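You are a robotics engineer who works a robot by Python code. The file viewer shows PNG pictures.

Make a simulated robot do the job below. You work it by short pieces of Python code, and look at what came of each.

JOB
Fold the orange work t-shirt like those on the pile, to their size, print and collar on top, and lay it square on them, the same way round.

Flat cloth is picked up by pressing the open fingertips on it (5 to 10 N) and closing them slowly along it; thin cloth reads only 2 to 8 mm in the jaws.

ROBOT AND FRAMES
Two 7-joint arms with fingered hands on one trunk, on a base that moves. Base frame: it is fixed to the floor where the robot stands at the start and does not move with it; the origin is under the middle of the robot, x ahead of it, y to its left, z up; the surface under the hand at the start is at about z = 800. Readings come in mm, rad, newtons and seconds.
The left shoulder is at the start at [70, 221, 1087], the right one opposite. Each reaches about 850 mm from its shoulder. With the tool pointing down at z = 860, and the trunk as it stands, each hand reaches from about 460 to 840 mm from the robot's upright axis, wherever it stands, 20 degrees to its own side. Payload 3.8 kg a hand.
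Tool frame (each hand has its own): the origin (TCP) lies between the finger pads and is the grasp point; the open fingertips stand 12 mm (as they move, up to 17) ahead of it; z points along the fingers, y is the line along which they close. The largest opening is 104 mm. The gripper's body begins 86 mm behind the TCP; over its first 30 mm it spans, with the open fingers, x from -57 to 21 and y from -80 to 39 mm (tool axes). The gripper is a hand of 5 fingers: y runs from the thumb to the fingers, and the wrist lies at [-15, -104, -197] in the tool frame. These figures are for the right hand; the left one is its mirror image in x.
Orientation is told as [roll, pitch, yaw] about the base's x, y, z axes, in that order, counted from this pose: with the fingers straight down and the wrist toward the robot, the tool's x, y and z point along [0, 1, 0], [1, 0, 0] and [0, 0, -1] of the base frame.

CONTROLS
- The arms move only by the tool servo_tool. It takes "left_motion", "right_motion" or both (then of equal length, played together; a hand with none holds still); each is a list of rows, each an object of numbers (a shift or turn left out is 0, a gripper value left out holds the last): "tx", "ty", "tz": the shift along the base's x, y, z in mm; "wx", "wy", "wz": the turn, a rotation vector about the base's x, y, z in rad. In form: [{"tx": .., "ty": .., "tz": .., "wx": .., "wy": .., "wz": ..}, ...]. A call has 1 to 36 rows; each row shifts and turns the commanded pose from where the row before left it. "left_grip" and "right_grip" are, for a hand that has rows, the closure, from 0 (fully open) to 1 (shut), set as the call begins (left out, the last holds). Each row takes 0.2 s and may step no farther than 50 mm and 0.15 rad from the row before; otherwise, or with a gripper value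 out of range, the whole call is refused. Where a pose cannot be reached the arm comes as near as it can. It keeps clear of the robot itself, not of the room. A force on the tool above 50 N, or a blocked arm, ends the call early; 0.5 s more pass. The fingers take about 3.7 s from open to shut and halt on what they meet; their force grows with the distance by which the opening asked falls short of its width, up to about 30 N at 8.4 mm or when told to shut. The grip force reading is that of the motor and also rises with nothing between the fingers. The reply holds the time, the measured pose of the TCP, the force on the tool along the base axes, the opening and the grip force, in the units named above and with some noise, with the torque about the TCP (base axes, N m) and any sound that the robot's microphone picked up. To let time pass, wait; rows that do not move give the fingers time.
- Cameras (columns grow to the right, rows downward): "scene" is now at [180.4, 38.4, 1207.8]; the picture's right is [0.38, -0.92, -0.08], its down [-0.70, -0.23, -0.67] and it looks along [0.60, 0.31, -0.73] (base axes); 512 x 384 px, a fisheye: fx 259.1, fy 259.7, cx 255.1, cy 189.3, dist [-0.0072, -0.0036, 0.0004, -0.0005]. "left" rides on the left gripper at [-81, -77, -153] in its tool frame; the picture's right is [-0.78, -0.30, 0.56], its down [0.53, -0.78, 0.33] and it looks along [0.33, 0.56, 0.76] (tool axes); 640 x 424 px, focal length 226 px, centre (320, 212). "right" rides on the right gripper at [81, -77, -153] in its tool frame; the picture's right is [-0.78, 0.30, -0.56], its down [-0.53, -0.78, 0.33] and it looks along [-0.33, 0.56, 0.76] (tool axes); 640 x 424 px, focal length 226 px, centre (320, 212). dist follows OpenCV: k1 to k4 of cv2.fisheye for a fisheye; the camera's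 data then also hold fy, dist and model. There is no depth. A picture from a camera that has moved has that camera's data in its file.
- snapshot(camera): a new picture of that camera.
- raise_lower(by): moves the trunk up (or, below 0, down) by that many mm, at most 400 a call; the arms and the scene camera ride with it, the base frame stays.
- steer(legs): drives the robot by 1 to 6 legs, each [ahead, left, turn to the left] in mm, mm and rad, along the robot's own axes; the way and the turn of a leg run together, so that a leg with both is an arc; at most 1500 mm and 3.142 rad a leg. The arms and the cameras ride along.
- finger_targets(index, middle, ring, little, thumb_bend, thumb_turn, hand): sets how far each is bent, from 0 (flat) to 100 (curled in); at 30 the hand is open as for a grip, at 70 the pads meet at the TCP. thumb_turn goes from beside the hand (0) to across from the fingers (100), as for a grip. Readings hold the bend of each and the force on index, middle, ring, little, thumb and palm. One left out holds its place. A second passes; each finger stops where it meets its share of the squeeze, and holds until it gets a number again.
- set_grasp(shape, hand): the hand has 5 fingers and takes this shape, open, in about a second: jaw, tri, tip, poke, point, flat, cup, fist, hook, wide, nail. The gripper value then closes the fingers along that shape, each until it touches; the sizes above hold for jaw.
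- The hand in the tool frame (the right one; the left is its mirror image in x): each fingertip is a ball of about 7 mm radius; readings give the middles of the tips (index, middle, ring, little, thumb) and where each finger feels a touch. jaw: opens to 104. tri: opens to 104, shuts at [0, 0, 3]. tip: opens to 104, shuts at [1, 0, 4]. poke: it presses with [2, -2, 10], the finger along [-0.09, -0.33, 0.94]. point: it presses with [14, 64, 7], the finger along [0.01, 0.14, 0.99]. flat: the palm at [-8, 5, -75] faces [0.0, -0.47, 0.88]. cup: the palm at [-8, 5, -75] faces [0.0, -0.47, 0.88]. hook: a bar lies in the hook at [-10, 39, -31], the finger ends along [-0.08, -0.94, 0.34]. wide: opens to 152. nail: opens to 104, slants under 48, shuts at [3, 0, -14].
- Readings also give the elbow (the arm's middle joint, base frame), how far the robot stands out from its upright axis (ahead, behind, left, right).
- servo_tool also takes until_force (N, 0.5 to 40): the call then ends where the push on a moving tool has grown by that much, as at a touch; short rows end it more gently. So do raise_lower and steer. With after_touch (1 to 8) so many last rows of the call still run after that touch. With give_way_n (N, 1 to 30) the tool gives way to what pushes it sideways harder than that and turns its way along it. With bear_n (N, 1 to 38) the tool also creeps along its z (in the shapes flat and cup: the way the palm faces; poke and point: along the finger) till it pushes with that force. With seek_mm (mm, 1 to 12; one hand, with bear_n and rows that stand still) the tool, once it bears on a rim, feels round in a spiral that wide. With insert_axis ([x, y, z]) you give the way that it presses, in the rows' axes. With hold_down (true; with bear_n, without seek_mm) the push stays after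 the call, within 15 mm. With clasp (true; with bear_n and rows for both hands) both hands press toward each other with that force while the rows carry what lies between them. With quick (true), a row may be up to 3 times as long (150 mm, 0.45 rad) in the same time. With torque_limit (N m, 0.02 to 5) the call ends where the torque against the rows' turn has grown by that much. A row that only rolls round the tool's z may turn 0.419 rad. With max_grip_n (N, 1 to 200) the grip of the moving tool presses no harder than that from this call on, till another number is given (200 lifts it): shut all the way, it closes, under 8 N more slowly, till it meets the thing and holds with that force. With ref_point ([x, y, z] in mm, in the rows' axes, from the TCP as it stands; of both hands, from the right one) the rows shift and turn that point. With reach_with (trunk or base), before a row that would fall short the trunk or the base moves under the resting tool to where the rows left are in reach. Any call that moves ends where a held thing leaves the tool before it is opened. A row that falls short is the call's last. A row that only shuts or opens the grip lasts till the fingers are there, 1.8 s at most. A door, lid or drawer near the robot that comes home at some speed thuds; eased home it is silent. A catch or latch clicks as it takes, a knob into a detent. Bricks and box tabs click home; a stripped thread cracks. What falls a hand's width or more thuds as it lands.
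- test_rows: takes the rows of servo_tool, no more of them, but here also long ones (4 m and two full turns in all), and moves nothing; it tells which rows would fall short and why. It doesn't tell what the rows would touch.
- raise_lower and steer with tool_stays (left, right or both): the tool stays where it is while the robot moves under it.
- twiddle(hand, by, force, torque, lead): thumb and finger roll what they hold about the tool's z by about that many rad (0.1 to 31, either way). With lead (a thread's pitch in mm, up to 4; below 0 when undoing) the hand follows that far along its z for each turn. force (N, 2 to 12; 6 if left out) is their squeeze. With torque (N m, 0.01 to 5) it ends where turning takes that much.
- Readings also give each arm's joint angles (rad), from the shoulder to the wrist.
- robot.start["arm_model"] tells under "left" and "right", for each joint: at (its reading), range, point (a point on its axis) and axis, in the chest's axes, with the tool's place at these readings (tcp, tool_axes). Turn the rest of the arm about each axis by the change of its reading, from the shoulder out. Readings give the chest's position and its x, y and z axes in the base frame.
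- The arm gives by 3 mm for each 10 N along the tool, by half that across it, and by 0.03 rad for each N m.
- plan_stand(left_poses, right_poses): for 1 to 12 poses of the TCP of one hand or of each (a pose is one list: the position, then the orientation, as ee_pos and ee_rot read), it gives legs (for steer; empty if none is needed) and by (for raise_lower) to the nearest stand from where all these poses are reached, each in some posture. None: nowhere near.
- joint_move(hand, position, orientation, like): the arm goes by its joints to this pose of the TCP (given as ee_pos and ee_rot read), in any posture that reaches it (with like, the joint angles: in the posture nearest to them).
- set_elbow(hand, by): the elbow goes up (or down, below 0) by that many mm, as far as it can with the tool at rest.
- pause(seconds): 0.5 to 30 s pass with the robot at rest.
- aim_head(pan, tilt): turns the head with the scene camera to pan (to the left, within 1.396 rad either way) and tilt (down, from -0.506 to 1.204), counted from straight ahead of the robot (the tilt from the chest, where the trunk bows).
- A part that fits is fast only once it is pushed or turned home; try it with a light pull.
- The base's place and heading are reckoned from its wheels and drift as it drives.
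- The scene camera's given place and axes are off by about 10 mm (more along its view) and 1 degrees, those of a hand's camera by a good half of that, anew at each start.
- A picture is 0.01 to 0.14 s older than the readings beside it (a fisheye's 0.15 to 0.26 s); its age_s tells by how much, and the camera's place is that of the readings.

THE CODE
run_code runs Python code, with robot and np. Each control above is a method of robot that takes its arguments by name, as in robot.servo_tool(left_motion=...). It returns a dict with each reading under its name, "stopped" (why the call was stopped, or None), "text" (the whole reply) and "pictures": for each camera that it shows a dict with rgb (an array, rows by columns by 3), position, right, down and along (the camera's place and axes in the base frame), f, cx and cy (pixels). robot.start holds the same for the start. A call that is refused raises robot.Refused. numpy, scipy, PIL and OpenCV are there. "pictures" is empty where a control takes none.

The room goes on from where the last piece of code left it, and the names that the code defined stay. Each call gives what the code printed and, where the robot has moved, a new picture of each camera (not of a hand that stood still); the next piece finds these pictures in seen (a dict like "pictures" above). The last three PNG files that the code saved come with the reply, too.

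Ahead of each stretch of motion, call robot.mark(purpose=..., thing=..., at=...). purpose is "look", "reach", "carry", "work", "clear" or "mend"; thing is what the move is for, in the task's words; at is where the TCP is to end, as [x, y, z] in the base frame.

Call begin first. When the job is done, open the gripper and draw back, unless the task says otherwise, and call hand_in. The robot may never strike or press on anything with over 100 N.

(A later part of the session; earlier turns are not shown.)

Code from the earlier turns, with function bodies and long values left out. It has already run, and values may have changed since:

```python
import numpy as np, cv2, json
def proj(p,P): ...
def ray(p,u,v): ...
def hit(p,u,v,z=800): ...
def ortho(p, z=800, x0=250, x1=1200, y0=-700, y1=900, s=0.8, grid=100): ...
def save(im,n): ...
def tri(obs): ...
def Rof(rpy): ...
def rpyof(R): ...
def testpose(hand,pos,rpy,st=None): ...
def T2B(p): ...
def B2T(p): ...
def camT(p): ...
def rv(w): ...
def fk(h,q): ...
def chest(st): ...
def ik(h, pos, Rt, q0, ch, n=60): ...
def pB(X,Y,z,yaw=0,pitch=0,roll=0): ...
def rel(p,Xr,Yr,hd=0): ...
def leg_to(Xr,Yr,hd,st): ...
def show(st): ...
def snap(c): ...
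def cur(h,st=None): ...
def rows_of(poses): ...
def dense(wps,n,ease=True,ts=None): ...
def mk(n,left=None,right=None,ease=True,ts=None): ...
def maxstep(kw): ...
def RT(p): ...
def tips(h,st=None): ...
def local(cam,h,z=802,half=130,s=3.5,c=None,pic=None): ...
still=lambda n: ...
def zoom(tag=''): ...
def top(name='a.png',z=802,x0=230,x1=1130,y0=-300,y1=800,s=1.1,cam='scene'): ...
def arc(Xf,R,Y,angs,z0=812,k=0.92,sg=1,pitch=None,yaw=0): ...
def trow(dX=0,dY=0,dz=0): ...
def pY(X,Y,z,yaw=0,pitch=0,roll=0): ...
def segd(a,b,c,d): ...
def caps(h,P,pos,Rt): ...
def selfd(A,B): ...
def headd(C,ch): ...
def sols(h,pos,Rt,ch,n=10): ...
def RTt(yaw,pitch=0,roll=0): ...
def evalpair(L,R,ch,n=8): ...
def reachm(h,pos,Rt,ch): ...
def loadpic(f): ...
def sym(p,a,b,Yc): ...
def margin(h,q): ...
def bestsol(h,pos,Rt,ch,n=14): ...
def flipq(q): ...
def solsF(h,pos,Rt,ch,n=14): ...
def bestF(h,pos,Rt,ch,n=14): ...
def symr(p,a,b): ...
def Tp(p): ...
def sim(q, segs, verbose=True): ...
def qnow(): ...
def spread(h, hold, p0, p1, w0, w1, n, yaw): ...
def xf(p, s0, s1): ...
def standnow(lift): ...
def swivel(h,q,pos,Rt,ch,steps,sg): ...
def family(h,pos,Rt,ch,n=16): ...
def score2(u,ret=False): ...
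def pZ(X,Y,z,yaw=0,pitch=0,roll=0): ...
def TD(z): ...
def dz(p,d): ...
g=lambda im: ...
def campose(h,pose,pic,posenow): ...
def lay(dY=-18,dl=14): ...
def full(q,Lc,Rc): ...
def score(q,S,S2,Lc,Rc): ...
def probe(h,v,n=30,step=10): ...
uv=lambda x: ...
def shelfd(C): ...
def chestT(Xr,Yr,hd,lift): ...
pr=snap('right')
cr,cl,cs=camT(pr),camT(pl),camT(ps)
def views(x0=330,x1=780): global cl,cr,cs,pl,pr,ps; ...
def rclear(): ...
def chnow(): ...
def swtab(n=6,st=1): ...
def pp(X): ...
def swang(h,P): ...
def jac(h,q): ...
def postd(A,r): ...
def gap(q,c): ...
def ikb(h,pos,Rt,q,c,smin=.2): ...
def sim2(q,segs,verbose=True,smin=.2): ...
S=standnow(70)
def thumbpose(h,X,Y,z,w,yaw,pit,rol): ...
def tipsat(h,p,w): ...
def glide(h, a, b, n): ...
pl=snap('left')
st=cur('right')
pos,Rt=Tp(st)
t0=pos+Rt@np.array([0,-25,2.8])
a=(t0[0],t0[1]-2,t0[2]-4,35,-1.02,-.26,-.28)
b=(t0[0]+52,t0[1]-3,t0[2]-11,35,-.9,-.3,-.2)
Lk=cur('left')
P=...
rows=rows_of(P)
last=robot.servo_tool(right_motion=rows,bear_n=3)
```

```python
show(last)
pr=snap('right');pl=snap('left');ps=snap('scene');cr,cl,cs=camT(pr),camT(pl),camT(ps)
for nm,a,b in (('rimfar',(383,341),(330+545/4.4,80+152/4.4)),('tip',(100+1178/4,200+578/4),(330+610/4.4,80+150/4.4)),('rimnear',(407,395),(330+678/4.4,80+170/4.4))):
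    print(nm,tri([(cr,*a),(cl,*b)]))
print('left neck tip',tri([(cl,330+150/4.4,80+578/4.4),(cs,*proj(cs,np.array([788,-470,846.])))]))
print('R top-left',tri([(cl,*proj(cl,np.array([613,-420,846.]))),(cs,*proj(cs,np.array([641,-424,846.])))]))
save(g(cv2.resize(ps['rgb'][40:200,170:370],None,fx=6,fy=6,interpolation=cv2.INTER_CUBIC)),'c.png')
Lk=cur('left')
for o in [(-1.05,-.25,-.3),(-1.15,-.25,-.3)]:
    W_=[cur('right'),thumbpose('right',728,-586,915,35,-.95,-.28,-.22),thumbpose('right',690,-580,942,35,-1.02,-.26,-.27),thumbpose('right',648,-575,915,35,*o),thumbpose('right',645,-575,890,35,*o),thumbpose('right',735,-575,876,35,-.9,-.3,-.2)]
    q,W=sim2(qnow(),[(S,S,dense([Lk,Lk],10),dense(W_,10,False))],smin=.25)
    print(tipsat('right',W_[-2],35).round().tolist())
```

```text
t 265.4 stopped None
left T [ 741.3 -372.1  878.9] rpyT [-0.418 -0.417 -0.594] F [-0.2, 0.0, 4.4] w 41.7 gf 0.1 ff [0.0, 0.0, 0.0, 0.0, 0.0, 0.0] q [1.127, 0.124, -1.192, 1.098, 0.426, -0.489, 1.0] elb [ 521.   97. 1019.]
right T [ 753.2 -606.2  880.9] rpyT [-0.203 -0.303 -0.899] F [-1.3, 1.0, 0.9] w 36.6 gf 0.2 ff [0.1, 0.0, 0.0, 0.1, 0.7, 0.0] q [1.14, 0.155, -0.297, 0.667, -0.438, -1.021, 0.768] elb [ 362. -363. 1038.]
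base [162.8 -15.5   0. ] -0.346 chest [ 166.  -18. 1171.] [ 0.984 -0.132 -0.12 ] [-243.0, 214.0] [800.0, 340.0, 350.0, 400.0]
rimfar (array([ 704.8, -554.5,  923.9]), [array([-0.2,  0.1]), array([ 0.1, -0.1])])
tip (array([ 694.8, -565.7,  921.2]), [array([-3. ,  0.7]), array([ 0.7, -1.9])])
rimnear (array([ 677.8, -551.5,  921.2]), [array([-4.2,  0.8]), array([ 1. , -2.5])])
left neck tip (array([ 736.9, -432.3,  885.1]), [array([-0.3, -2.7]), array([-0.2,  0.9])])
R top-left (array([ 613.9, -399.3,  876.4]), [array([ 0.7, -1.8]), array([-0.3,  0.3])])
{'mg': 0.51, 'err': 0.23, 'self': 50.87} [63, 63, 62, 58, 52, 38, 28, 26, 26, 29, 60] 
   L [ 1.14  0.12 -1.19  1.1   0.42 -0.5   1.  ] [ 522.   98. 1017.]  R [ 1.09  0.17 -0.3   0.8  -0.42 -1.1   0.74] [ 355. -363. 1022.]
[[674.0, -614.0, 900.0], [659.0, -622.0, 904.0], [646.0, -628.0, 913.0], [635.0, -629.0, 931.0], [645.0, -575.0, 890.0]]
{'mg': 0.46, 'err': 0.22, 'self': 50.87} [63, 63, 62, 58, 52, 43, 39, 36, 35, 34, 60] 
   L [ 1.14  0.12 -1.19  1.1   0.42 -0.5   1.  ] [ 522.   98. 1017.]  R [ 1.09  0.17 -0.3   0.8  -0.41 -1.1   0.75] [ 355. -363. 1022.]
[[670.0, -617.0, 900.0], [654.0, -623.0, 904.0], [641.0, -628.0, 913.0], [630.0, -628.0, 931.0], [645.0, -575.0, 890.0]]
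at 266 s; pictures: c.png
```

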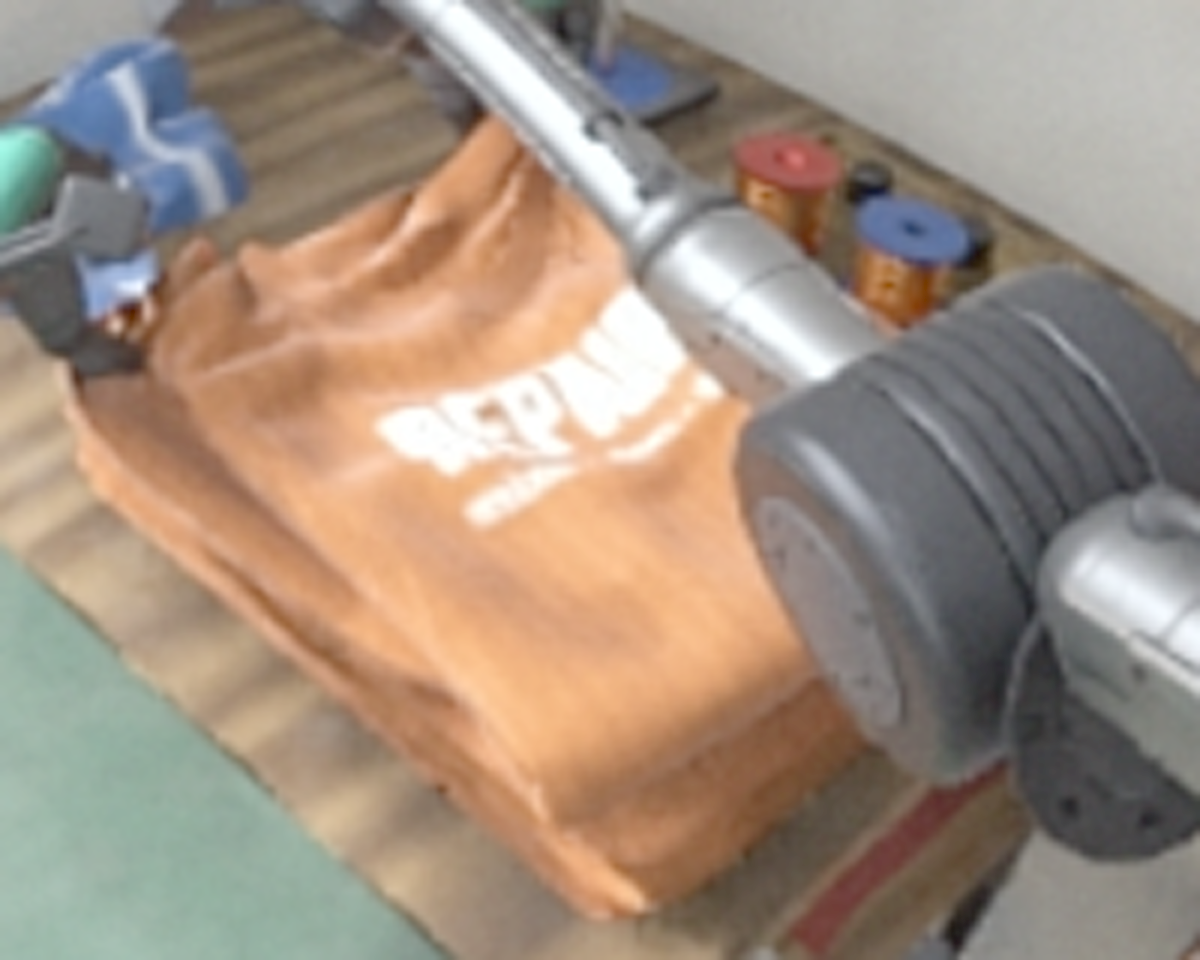

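```python
o=(-1.12,-.25,-.3)
W_=[thumbpose('right',737,-586,922,35,-.93,-.29,-.21),thumbpose('right',702,-578,947,35,-1.0,-.27,-.26),thumbpose('right',662,-570,936,35,*o),thumbpose('right',650,-567,903,35,*o),
    thumbpose('right',690,-566,895,35,-1.04,-.28,-.27),thumbpose('right',738,-563,886,35,-.92,-.3,-.22)]
P=dense([cur('right')]+W_,24,True,ts=[0,.17,.32,.46,.58,.78,1]);Lk=cur('left')
q,W=sim2(qnow(),[(S,S,dense([Lk,Lk],24),P)],smin=.25)
rows=rows_of(P);print(robot.test_rows(right_motion=rows)['text'][:60])
if min(W[0][1])>25:
    last=robot.servo_tool(right_motion=rows);show(last);print(tips('right').round(),'gap',gap(last['right_joint angles'],chnow()))
    views(400,820)
    save(g(cv2.resize(pr['rgb'][200:424,100:440],None,fx=4,fy=4,interpolation=cv2.INTER_CUBIC)),'b.png')
    save(g(cv2.resize(pl['rgb'][80:380,270:640],None,fx=3.6,fy=3.6,interpolation=cv2.INTER_CUBIC)),'c.png')
```

```text
{'mg': 0.46, 'err': 0.36, 'self': 45.46} [63, 63, 63, 63, 64, 64, 65, 62, 57, 55, 50, 48, 44, 39, 37, 39, 44, 50, 54, 57, 59, 62, 64, 66, 68] 
   L [ 1.14  0.12 -1.19  1.1   0.42 -0.5   1.  ] [ 522.   98. 1017.]  R [ 1.11  0.14 -0.31  0.8  -0.45 -1.15  0.77] [ 362. -356. 1026.]
every row is in reach
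right fingertips at the last pose, as 
t 271.5 stopped None
left T [ 740.7 -371.7  878.4] rpyT [-0.418 -0.415 -0.594] F [-1.7, 0.3, 4.1] w 42.0 gf 0.2 ff [0.1, 0.0, 0.0, 0.0, 0.1, 0.1] q [1.127, 0.126, -1.192, 1.101, 0.428, -0.49, 1.0] elb [ 521.   98. 1018.]
right T [ 752.5 -581.5  895.3] rpyT [-0.22 -0.3  -0.92] F [-1.1, 0.9, 0.3] w 33.9 gf 0.2 ff [0.0, 0.0, 0.1, 0.0, 0.0, 0.0] q [1.124, 0.152, -0.37, 0.763, -0.412, -1.147, 0.794] elb [ 361. -360. 1033.]
base [162.8 -15.5   0. ] -0.346 chest [ 166.  -18. 1170.] [ 0.984 -0.132 -0.12 ] [-243.0, 214.0] [790.0, 340.0, 350.0, 380.0]
[[ 772. -599.  898.]
 [ 758. -608.  901.]
 [ 744. -615.  908.]
 [ 733. -621.  924.]
 [ 738. -563.  885.]] gap 62.95644715606544
at 272 s; pictures: scene, right, a.png, b.png, c.png
```

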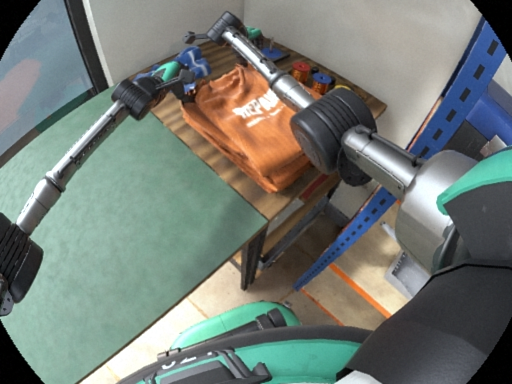

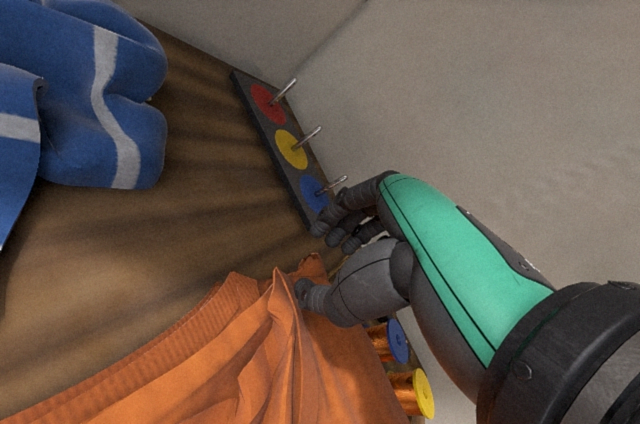

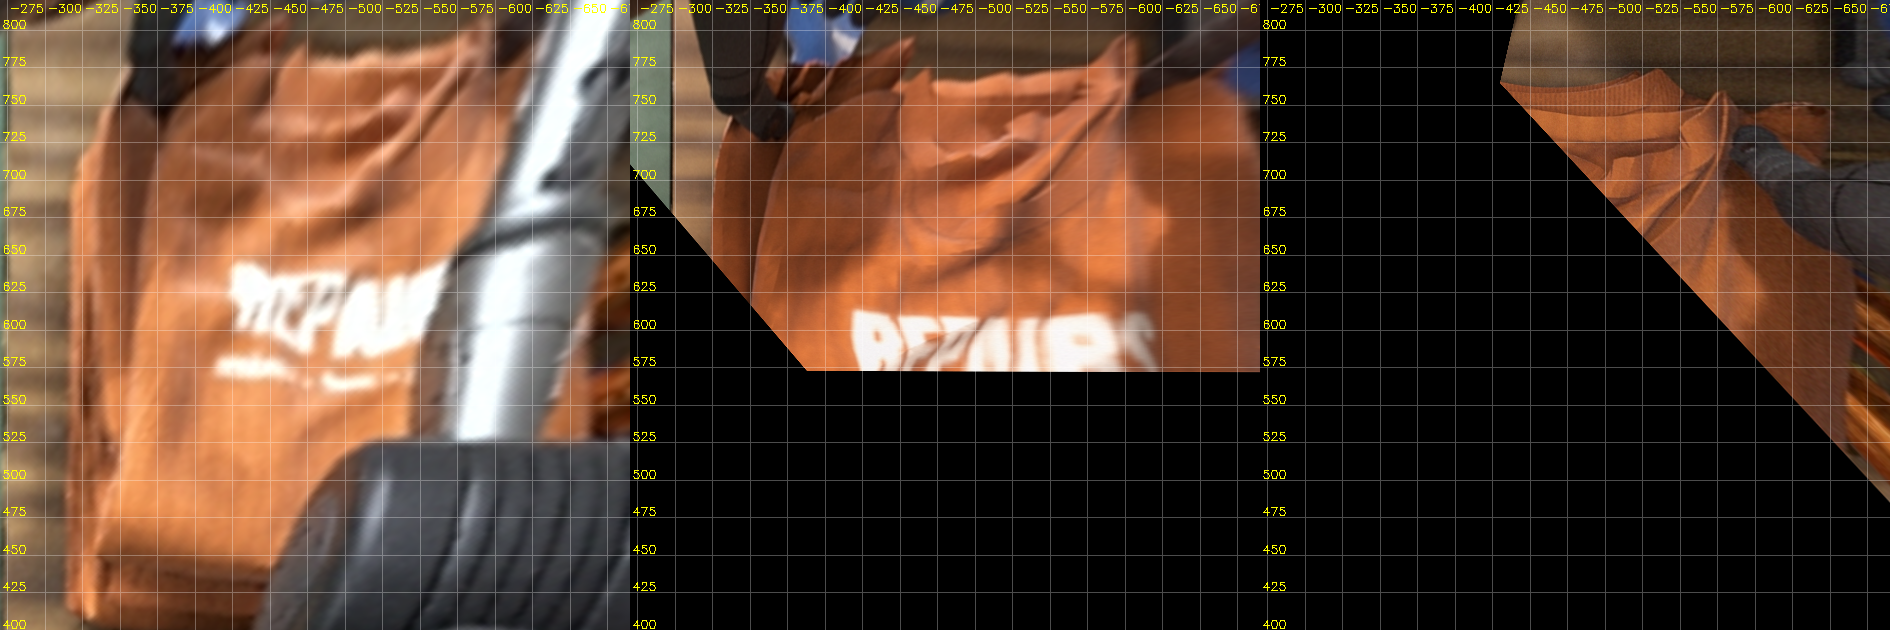

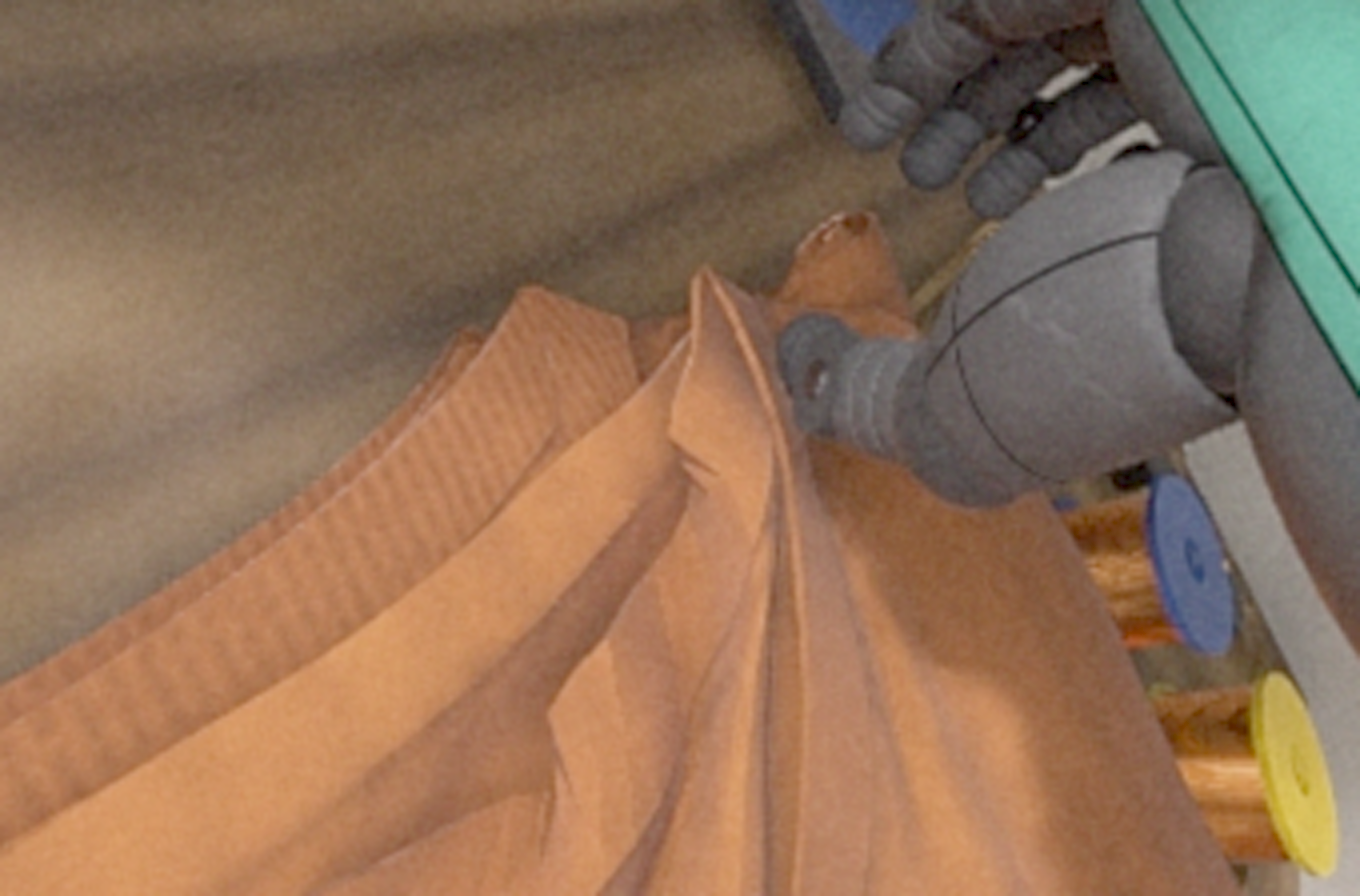

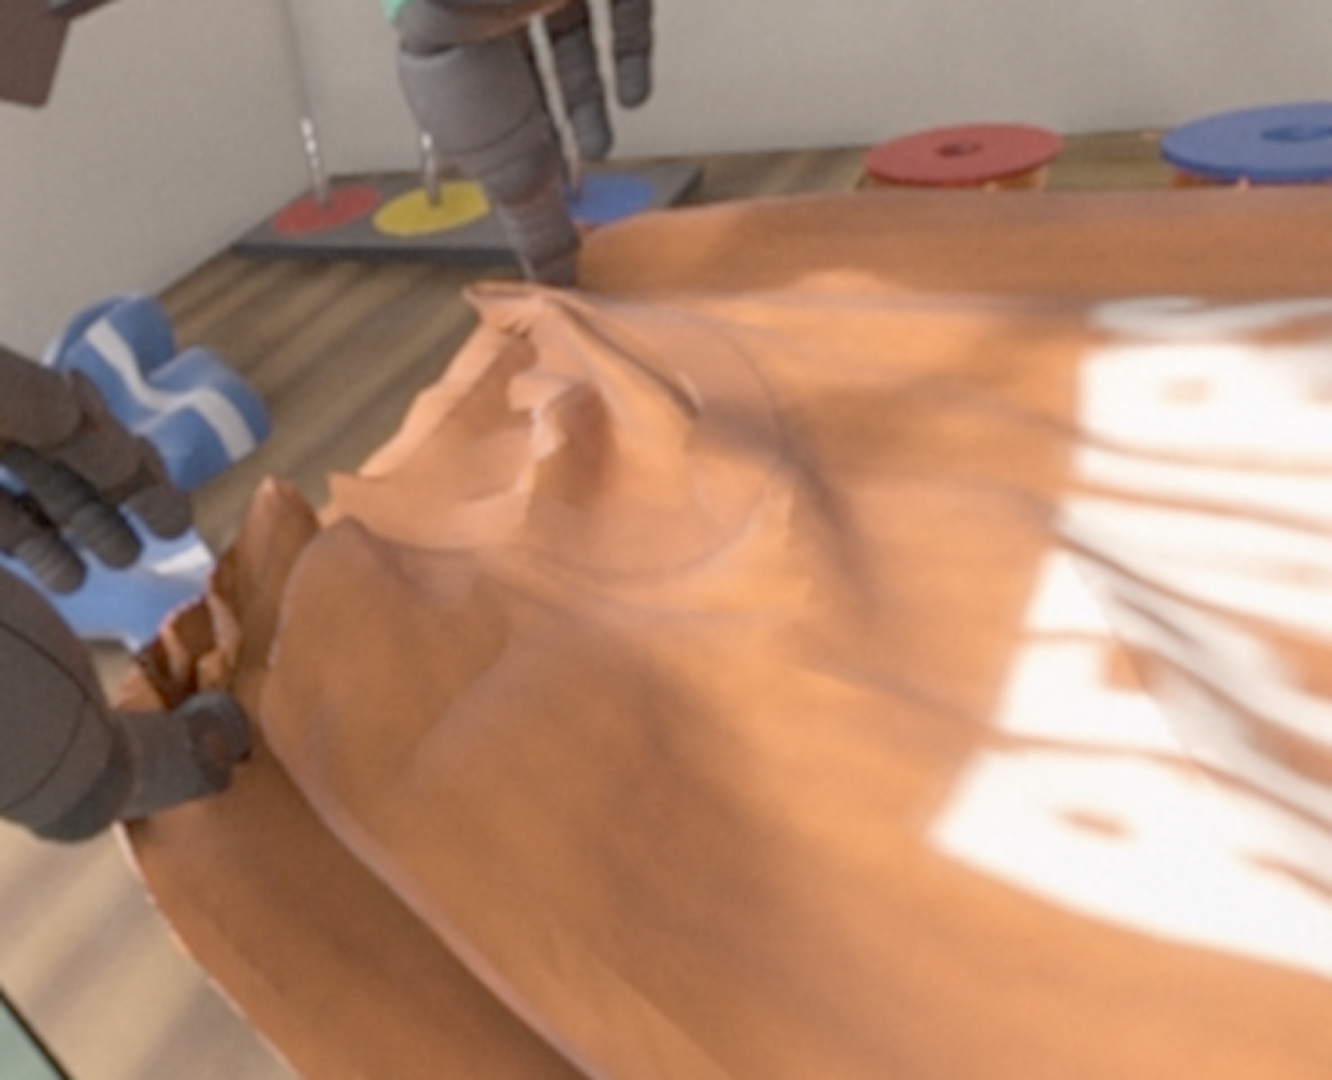

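```python
save(np.hstack([g(ortho(c_,z=876,x0=580,x1=800,y0=-640,y1=-300,s=2.8,grid=20)) for c_ in (cl,cs)]),'a.png')
save(g(ortho(cr,z=876,x0=620,x1=800,y0=-640,y1=-400,s=4,grid=20)),'b.png')
print(cr['position'].round())
```

```text
[ 775. -423.  998.]
at 272 s; pictures: a.png, b.png
```

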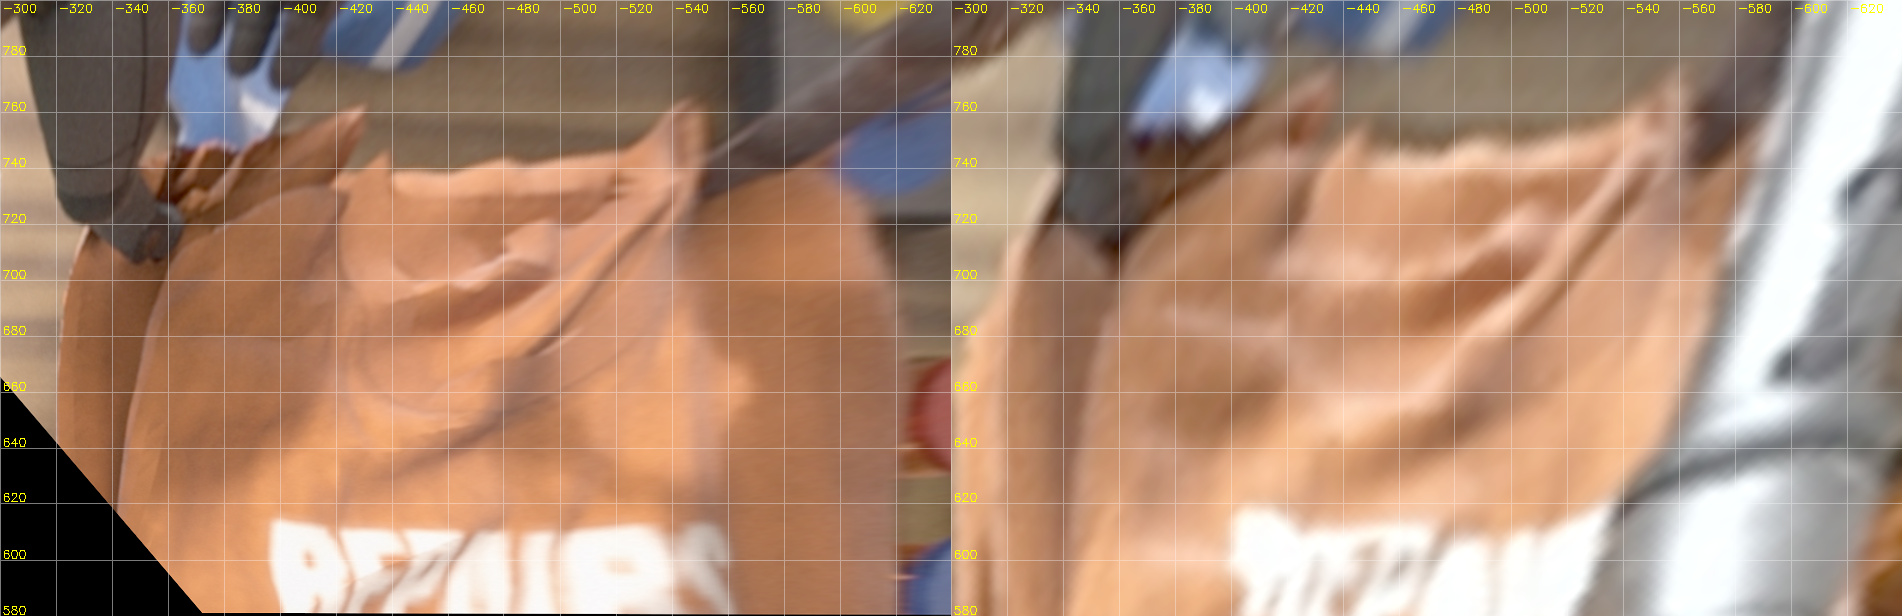

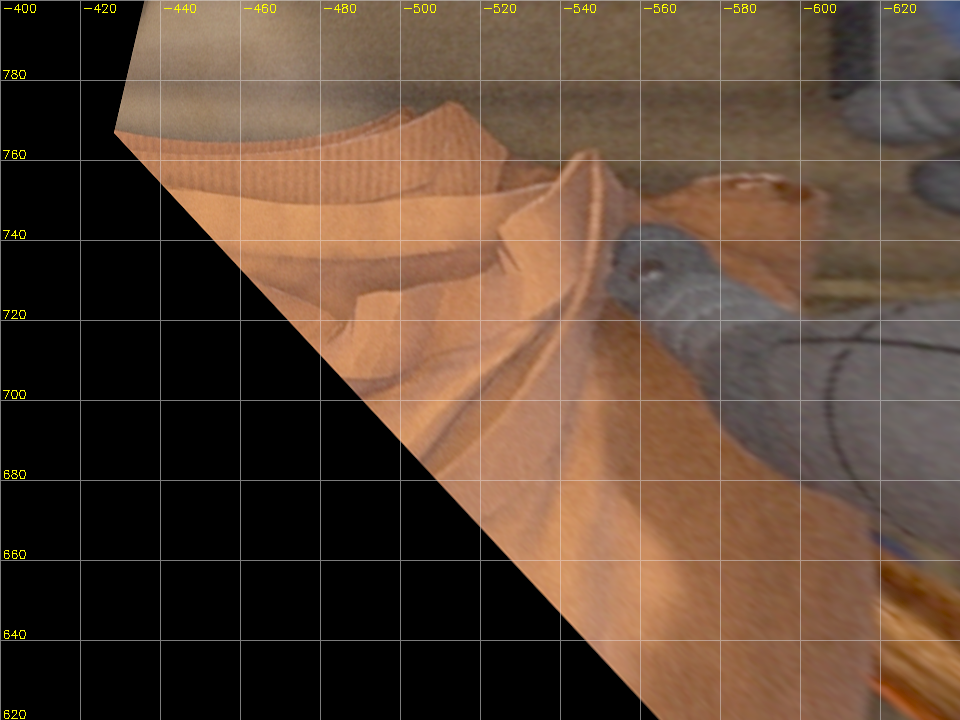

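```python
robot.mark(purpose='work',thing='left shoulder of the t-shirt (spread the collar)',at=[float(v) for v in T2B([752,-380,884])])
o=(41,-.594,-.417,-.418)
kw=mk(9,left=[thumbpose('left',719,-364,888,*o),thumbpose('left',712,-392,896,*o),thumbpose('left',711,-399,875,*o)],right=[dz(cur('right'),-1),dz(cur('right'),-3),dz(cur('right'),-5)])
print(maxstep(kw),robot.test_rows(**kw)['text'][:60])
last=robot.servo_tool(**kw);show(last)
last=robot.servo_tool(left_motion=still(3)+[trow(2.4,4.2,-.2) for _ in range(8)],right_motion=still(11),bear_n=2.5);show(last);print(tips('left').round(),tips('right').round())
pr=snap('right');pl=snap('left');ps=snap('scene');cr,cl,cs=camT(pr),camT(pl),camT(ps)
save(np.hstack([g(ortho(c_,z=876,x0=580,x1=800,y0=-640,y1=-300,s=2.8,grid=20)) for c_ in (cl,cs)]),'a.png')
save(g(cv2.resize(pl['rgb'][80:380,270:640],None,fx=3.6,fy=3.6,interpolation=cv2.INTER_CUBIC)),'c.png')
```

```text
{'left_motion': (np.float64(15.4), np.float64(0.001)), 'right_motion': (np.float64(0.9), np.float64(0.0))} every row is in reach
left fingertips at the last pose, as n
t 274.7 stopped None
left T [ 732.3 -412.1  886.1] rpyT [-0.417 -0.417 -0.594] F [-0.9, 0.3, 0.5] w 40.2 gf 0.2 ff [0.0, 0.1, 0.0, 0.1, 0.0, 0.1] q [1.162, -0.023, -1.176, 0.942, 0.407, -0.482, 0.988] elb [ 510.   57. 1028.]
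right T [ 752.8 -581.2  890.6] rpyT [-0.22 -0.3  -0.92] F [-0.9, 1.1, 1.7] w 35.4 gf 0.0 ff [0.0, 0.1, 0.0, 0.0, 0.0, 0.0] q [1.119, 0.15, -0.37, 0.759, -0.415, -1.138, 0.801] elb [ 361. -359. 1032.]
base [162.8 -15.5   0. ] -0.346 chest [ 167.  -18. 1170.] [ 0.984 -0.132 -0.121] [-243.0, 214.0] [790.0, 340.0, 350.0, 380.0]
t 277.6 stopped None
left T [ 751.1 -385.   878. ] rpyT [-0.421 -0.415 -0.592] F [-2.0, -1.1, 2.8] w 40.5 gf 0.1 ff [0.0, 0.0, 0.1, 0.0, 0.0, 0.0] q [1.154, 0.056, -1.182, 0.976, 0.482, -0.449, 0.93] elb [ 518.   78. 1025.]
right T [ 752.6 -581.8  889. ] rpyT [-0.22 -0.3  -0.92] F [-0.2, 0.9, 1.2] w 36.3 gf 0.1 ff [0.0, 0.0, 0.0, 0.0, 0.0, 0.0] q [1.122, 0.15, -0.372, 0.749, -0.417, -1.133, 0.805] elb [ 361. -359. 1032.]
base [162.8 -15.5   0. ] -0.346 chest [ 166.  -18. 1170.] [ 0.984 -0.132 -0.121] [-243.0, 214.0] [790.0, 340.0, 350.0, 380.0]
[[ 769. -405.  887.]
 [ 779. -394.  882.]
 [ 789. -382.  879.]
 [ 799. -365.  884.]
 [ 729. -373.  866.]] [[ 772. -599.  892.]
 [ 758. -608.  895.]
 [ 744. -616.  902.]
 [ 733. -621.  918.]
 [ 738. -563.  879.]]
at 278 s; pictures: scene, right, left, a.png, c.png
```

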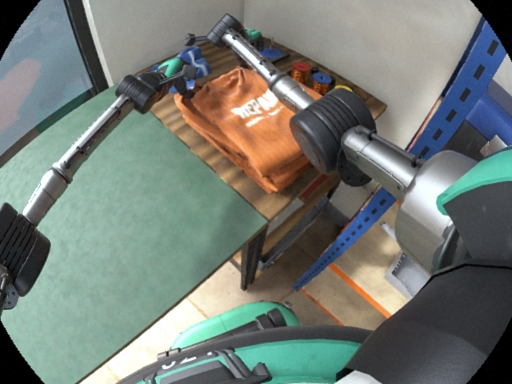

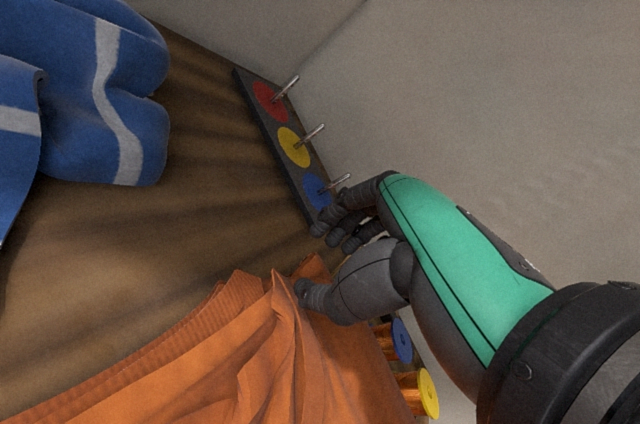

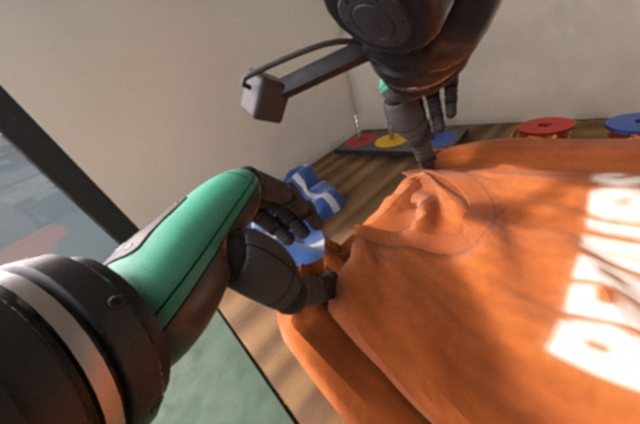

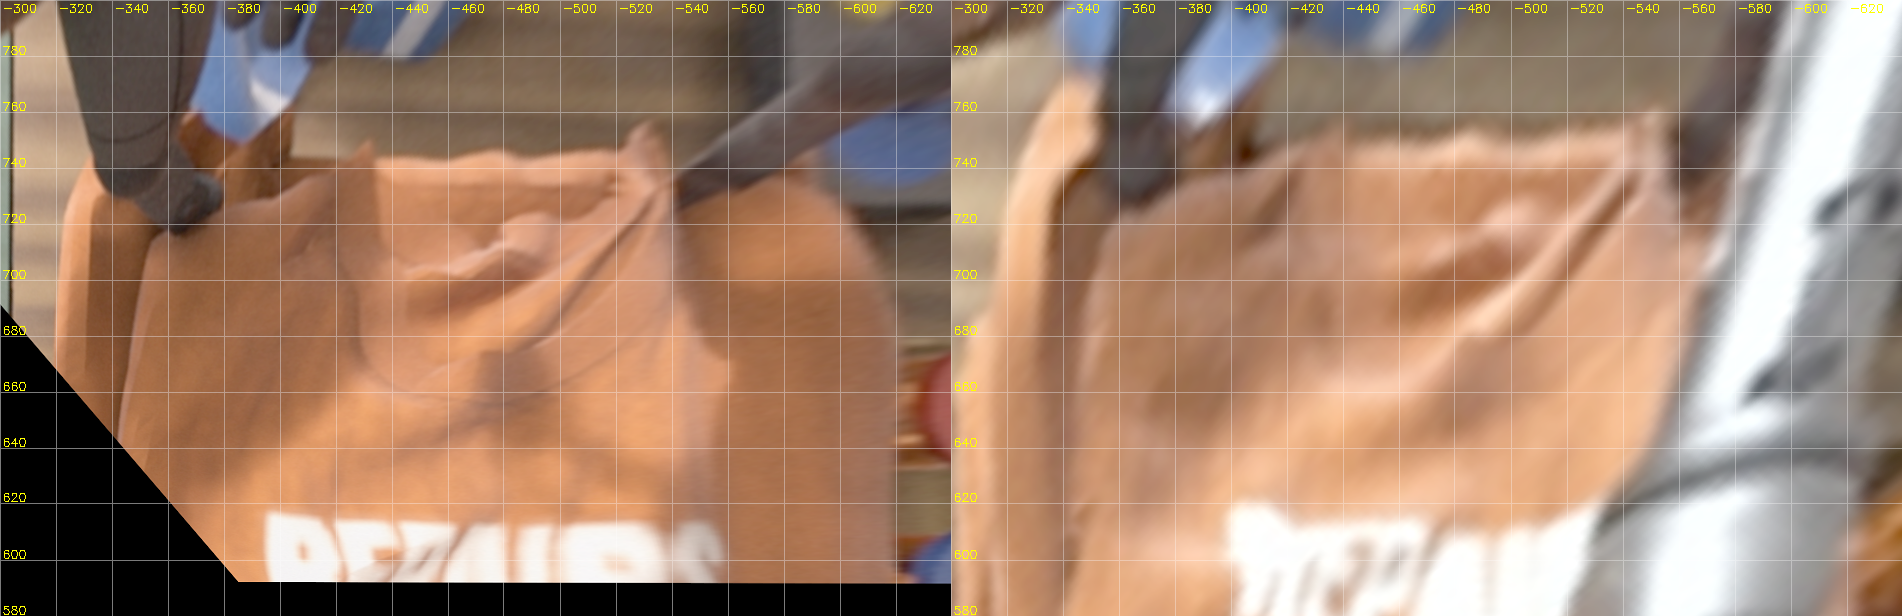

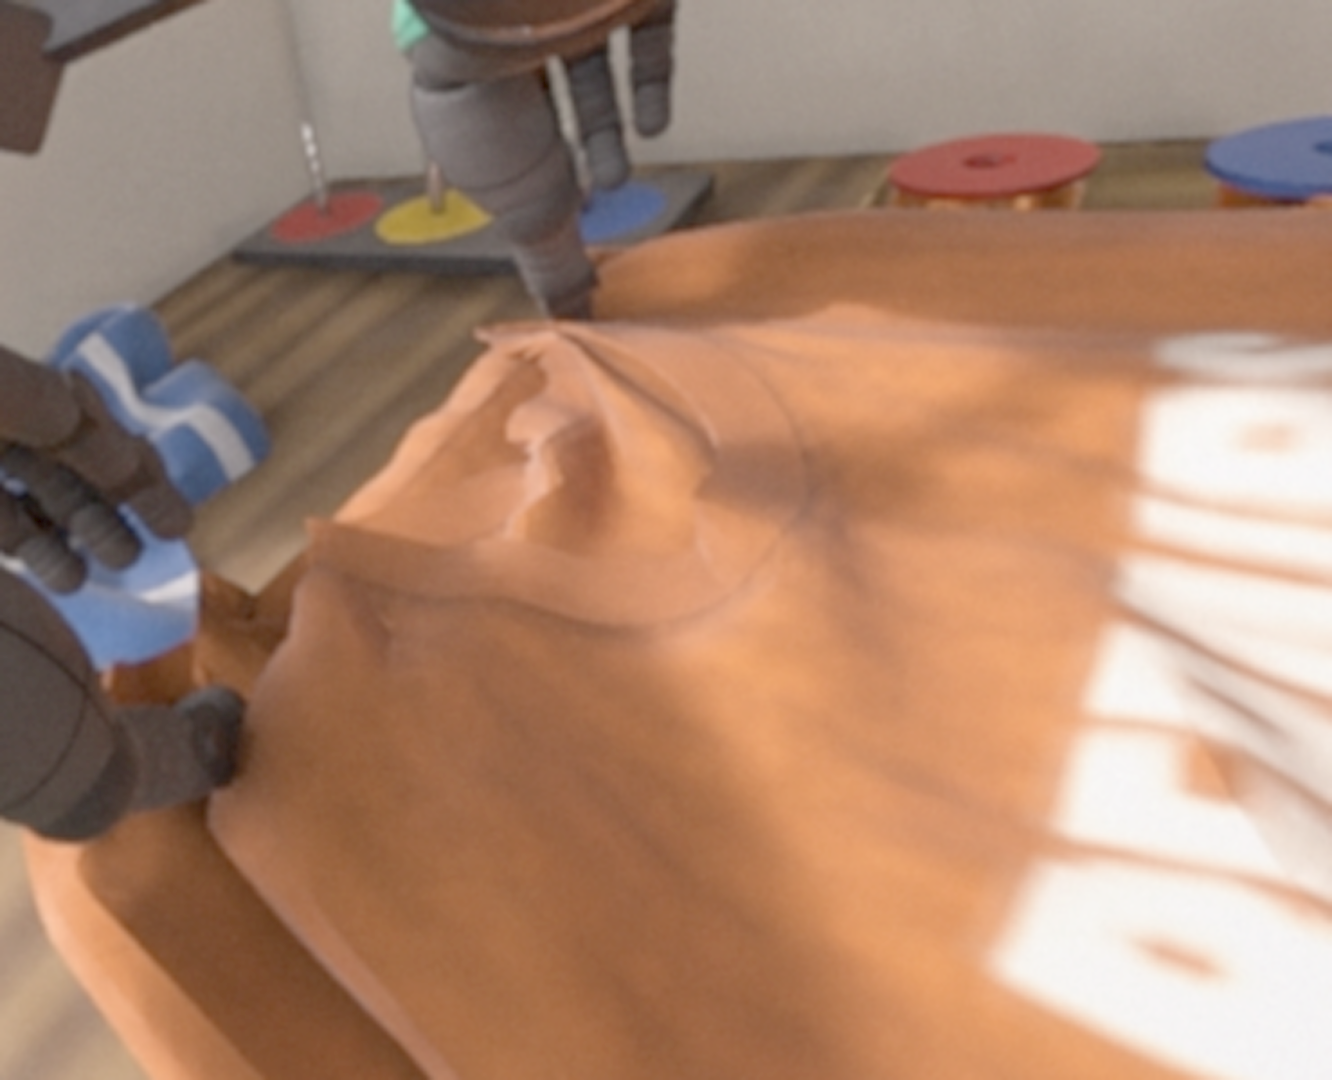

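```python
robot.mark(purpose='clear',thing='left hand off the t-shirt',at=[float(v) for v in T2B([570,-150,1030])])
Lw=[pY(745,-378,925,-.6,-.38,-.42),pY(680,-290,1000,-.75,-.25,-.42),pY(570,-150,1030,-.9,-.1,-.42)]
Rk=cur('right');P=dense([cur('left')]+Lw,14,True,ts=[0,.2,.55,1])
q,W=sim2(qnow(),[(S,S,P,dense([Rk,Rk],14))],smin=.22)
rows=rows_of(P);print(robot.test_rows(left_motion=rows)['text'][:60])
last=robot.servo_tool(left_motion=rows,left_grip=0.0);show(last)
pr=snap('right');pl=snap('left');ps=snap('scene');cr,cl,cs=camT(pr),camT(pl),camT(ps)
save(np.hstack([g(ortho(c_,z=868,x0=370,x1=810,y0=-670,y1=-290,s=2.4,grid=25)) for c_ in (cl,cs)]),'a.png')
save(g(cv2.resize(pl['rgb'][100:400,280:600],None,fx=3.8,fy=3.8,interpolation=cv2.INTER_CUBIC)),'c.png');print(cl['position'].round())
```

```text
{'mg': 0.32, 'err': 0.07, 'self': 13.39} [63, 63, 63, 63, 63, 63, 63, 63, 63, 63, 63, 63, 63, 63, 63] 
   L [ 1.24  0.9  -0.98  2.19  1.3  -1.08  0.78] [ 529.  313. 1088.]  R [ 1.12  0.16 -0.37  0.77 -0.41 -1.14  0.8 ] [ 361. -360. 1028.]
every row is in reach
left fingertips at the last pose, as n
t 282.0 stopped None
left T [ 570.9 -149.  1028.2] rpyT [-0.416 -0.103 -0.905] F [-0.8, -0.2, 0.0] w 97.2 gf 0.1 ff [0.0, 0.1, 0.1, 0.0, 0.0, 0.1] q [1.216, 0.906, -0.983, 2.194, 1.293, -1.07, 0.761] elb [ 526.  314. 1089.]
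right T [ 753.  -581.8  888.8] rpyT [-0.22  -0.299 -0.92 ] F [-1.0, 0.9, 1.5] w 36.6 gf 0.0 ff [0.0, 0.1, 0.0, 0.0, 0.0, 0.1] q [1.122, 0.148, -0.37, 0.747, -0.417, -1.133, 0.805] elb [ 361. -359. 1033.]
base [162.8 -15.5   0. ] -0.346 chest [ 167.  -18. 1170.] [ 0.984 -0.132 -0.121] [-242.0, 214.0] [790.0, 340.0, 510.0, 380.0]
[ 502.  -83. 1193.]
at 283 s; pictures: scene, left, a.png, c.png
```

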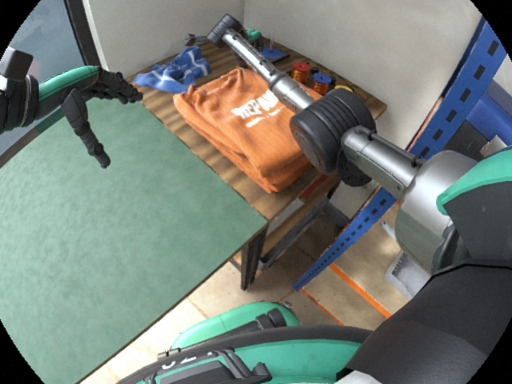

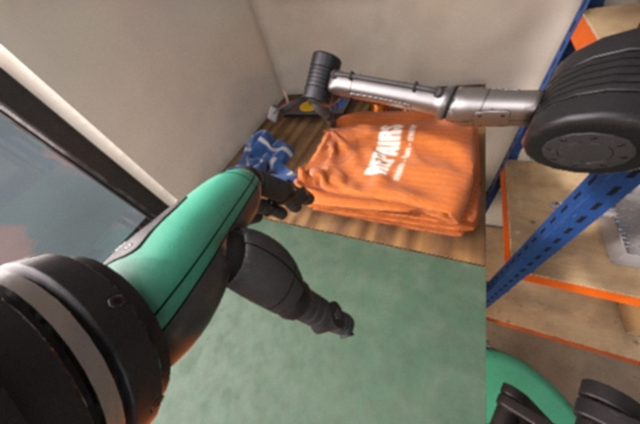

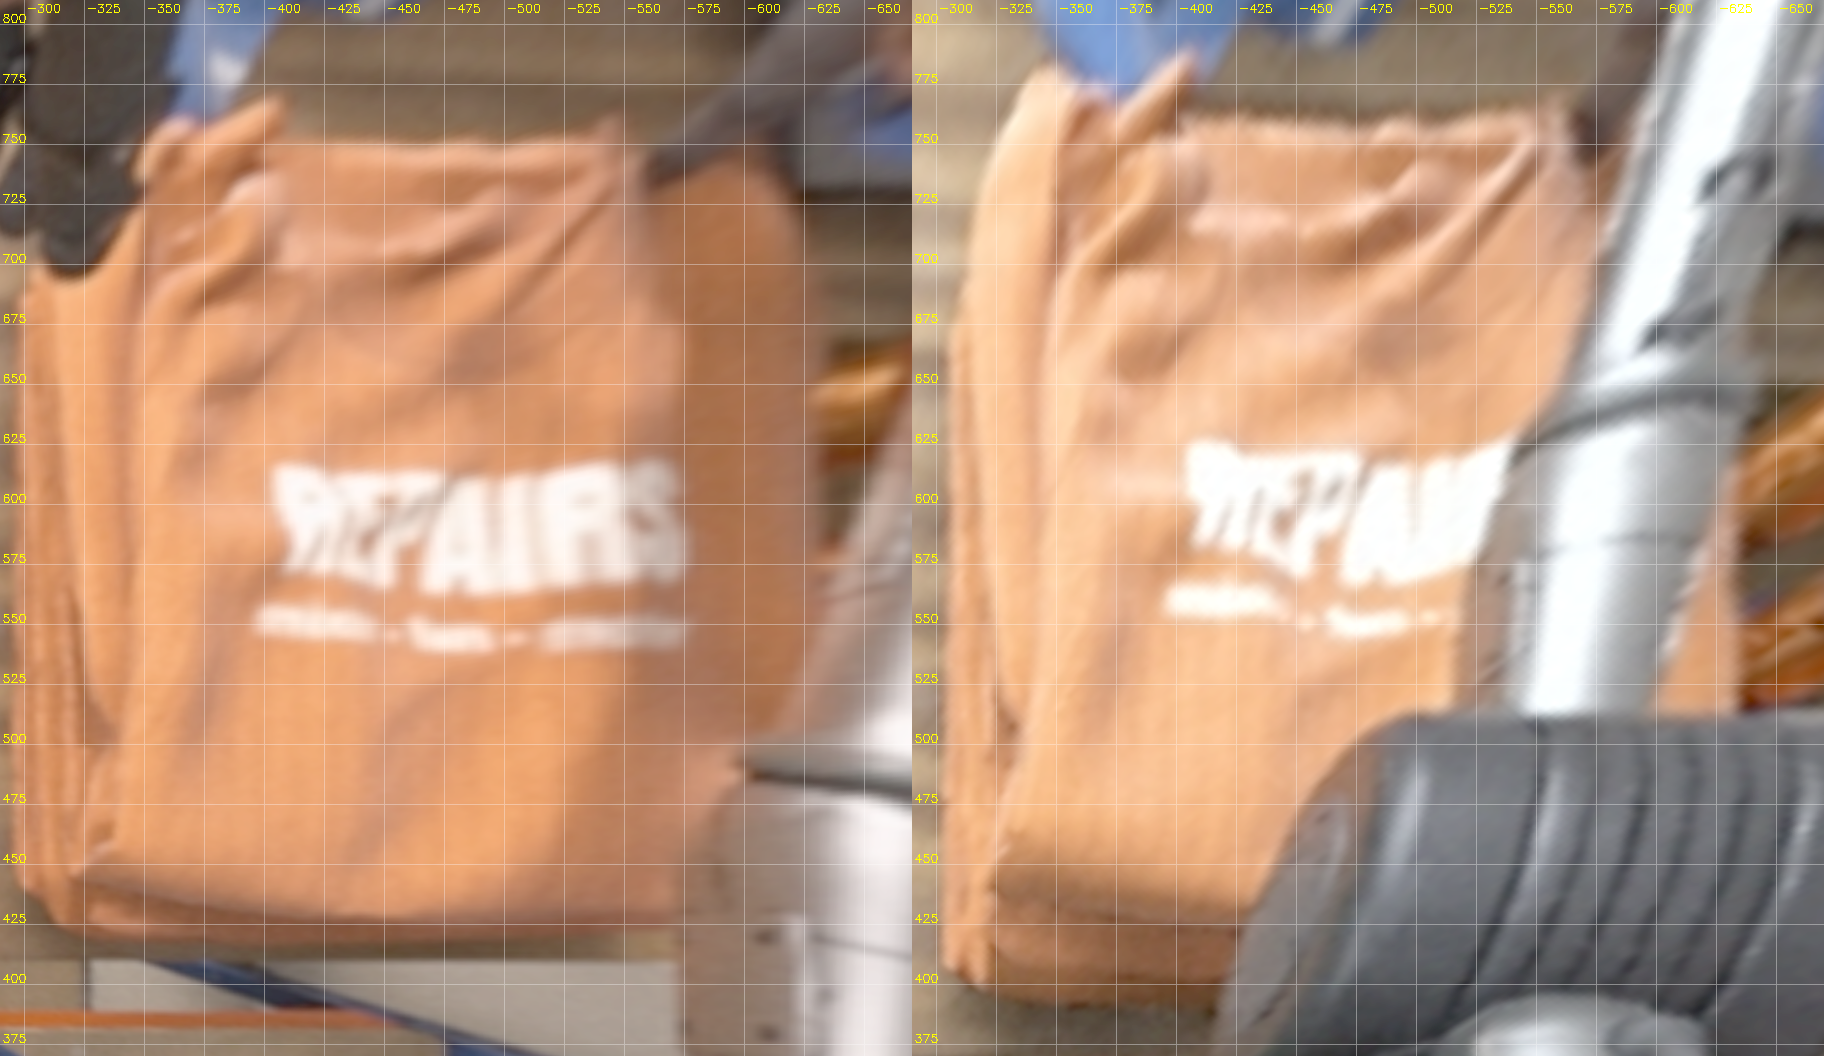

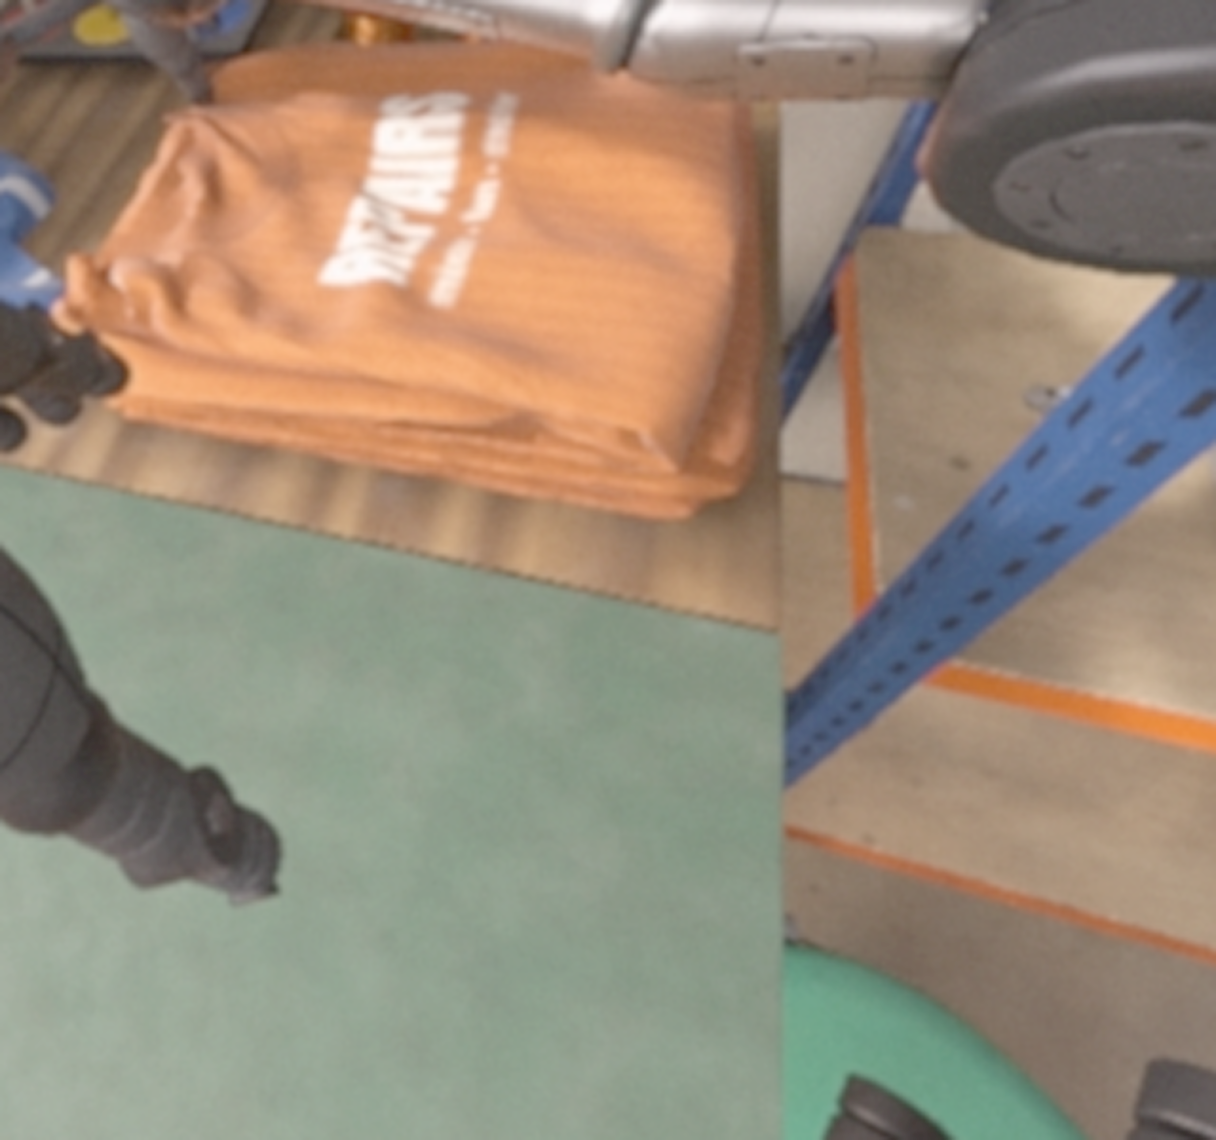

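```python
robot.mark(purpose='work',thing='collar of the t-shirt (stroke it flat)',at=[float(v) for v in T2B([764,-480,886])])
o=(35,-.5,-.3,-.12)
W_=[thumbpose('right',738,-560,905,35,-.9,-.3,-.22),thumbpose('right',712,-515,922,35,-.7,-.3,-.17),thumbpose('right',686,-472,905,*o),thumbpose('right',684,-468,886,*o)]
P=dense([cur('right')]+W_,13,True,ts=[0,.18,.48,.8,1]);Lk=cur('left')
q,W=sim2(qnow(),[(S,S,dense([Lk,Lk],13),P)],smin=.25)
rows=rows_of(P);print(robot.test_rows(right_motion=rows)['text'][:60])
if min(W[0][1])>30 and W[0][0]['self']>30:
    last=robot.servo_tool(right_motion=rows);show(last);print(tips('right').round(),'gap',gap(last['right_joint angles'],chnow()))
    pr=snap('right');pl=snap('left');ps=snap('scene');cr,cl,cs=camT(pr),camT(pl),camT(ps)
    save(g(ortho(cr,z=874,x0=600,x1=810,y0=-630,y1=-300,s=4,grid=20)),'b.png');print(cr['position'].round())
```

```text
{'mg': 0.32, 'err': 0.12, 'self': 138.36} [64, 63, 61, 60, 52, 42, 30, 23, 16, 13, 7, 7, 8, 9] 
   L [ 1.23  0.9  -0.98  2.19  1.29 -1.07  0.76] [ 528.  314. 1087.]  R [ 0.67  0.3  -0.29  1.58 -0.05 -1.19  0.42] [ 263. -371.  938.]
every row is in reach
right fingertips at the last pose, as
at 283 s; pictures: scene
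```

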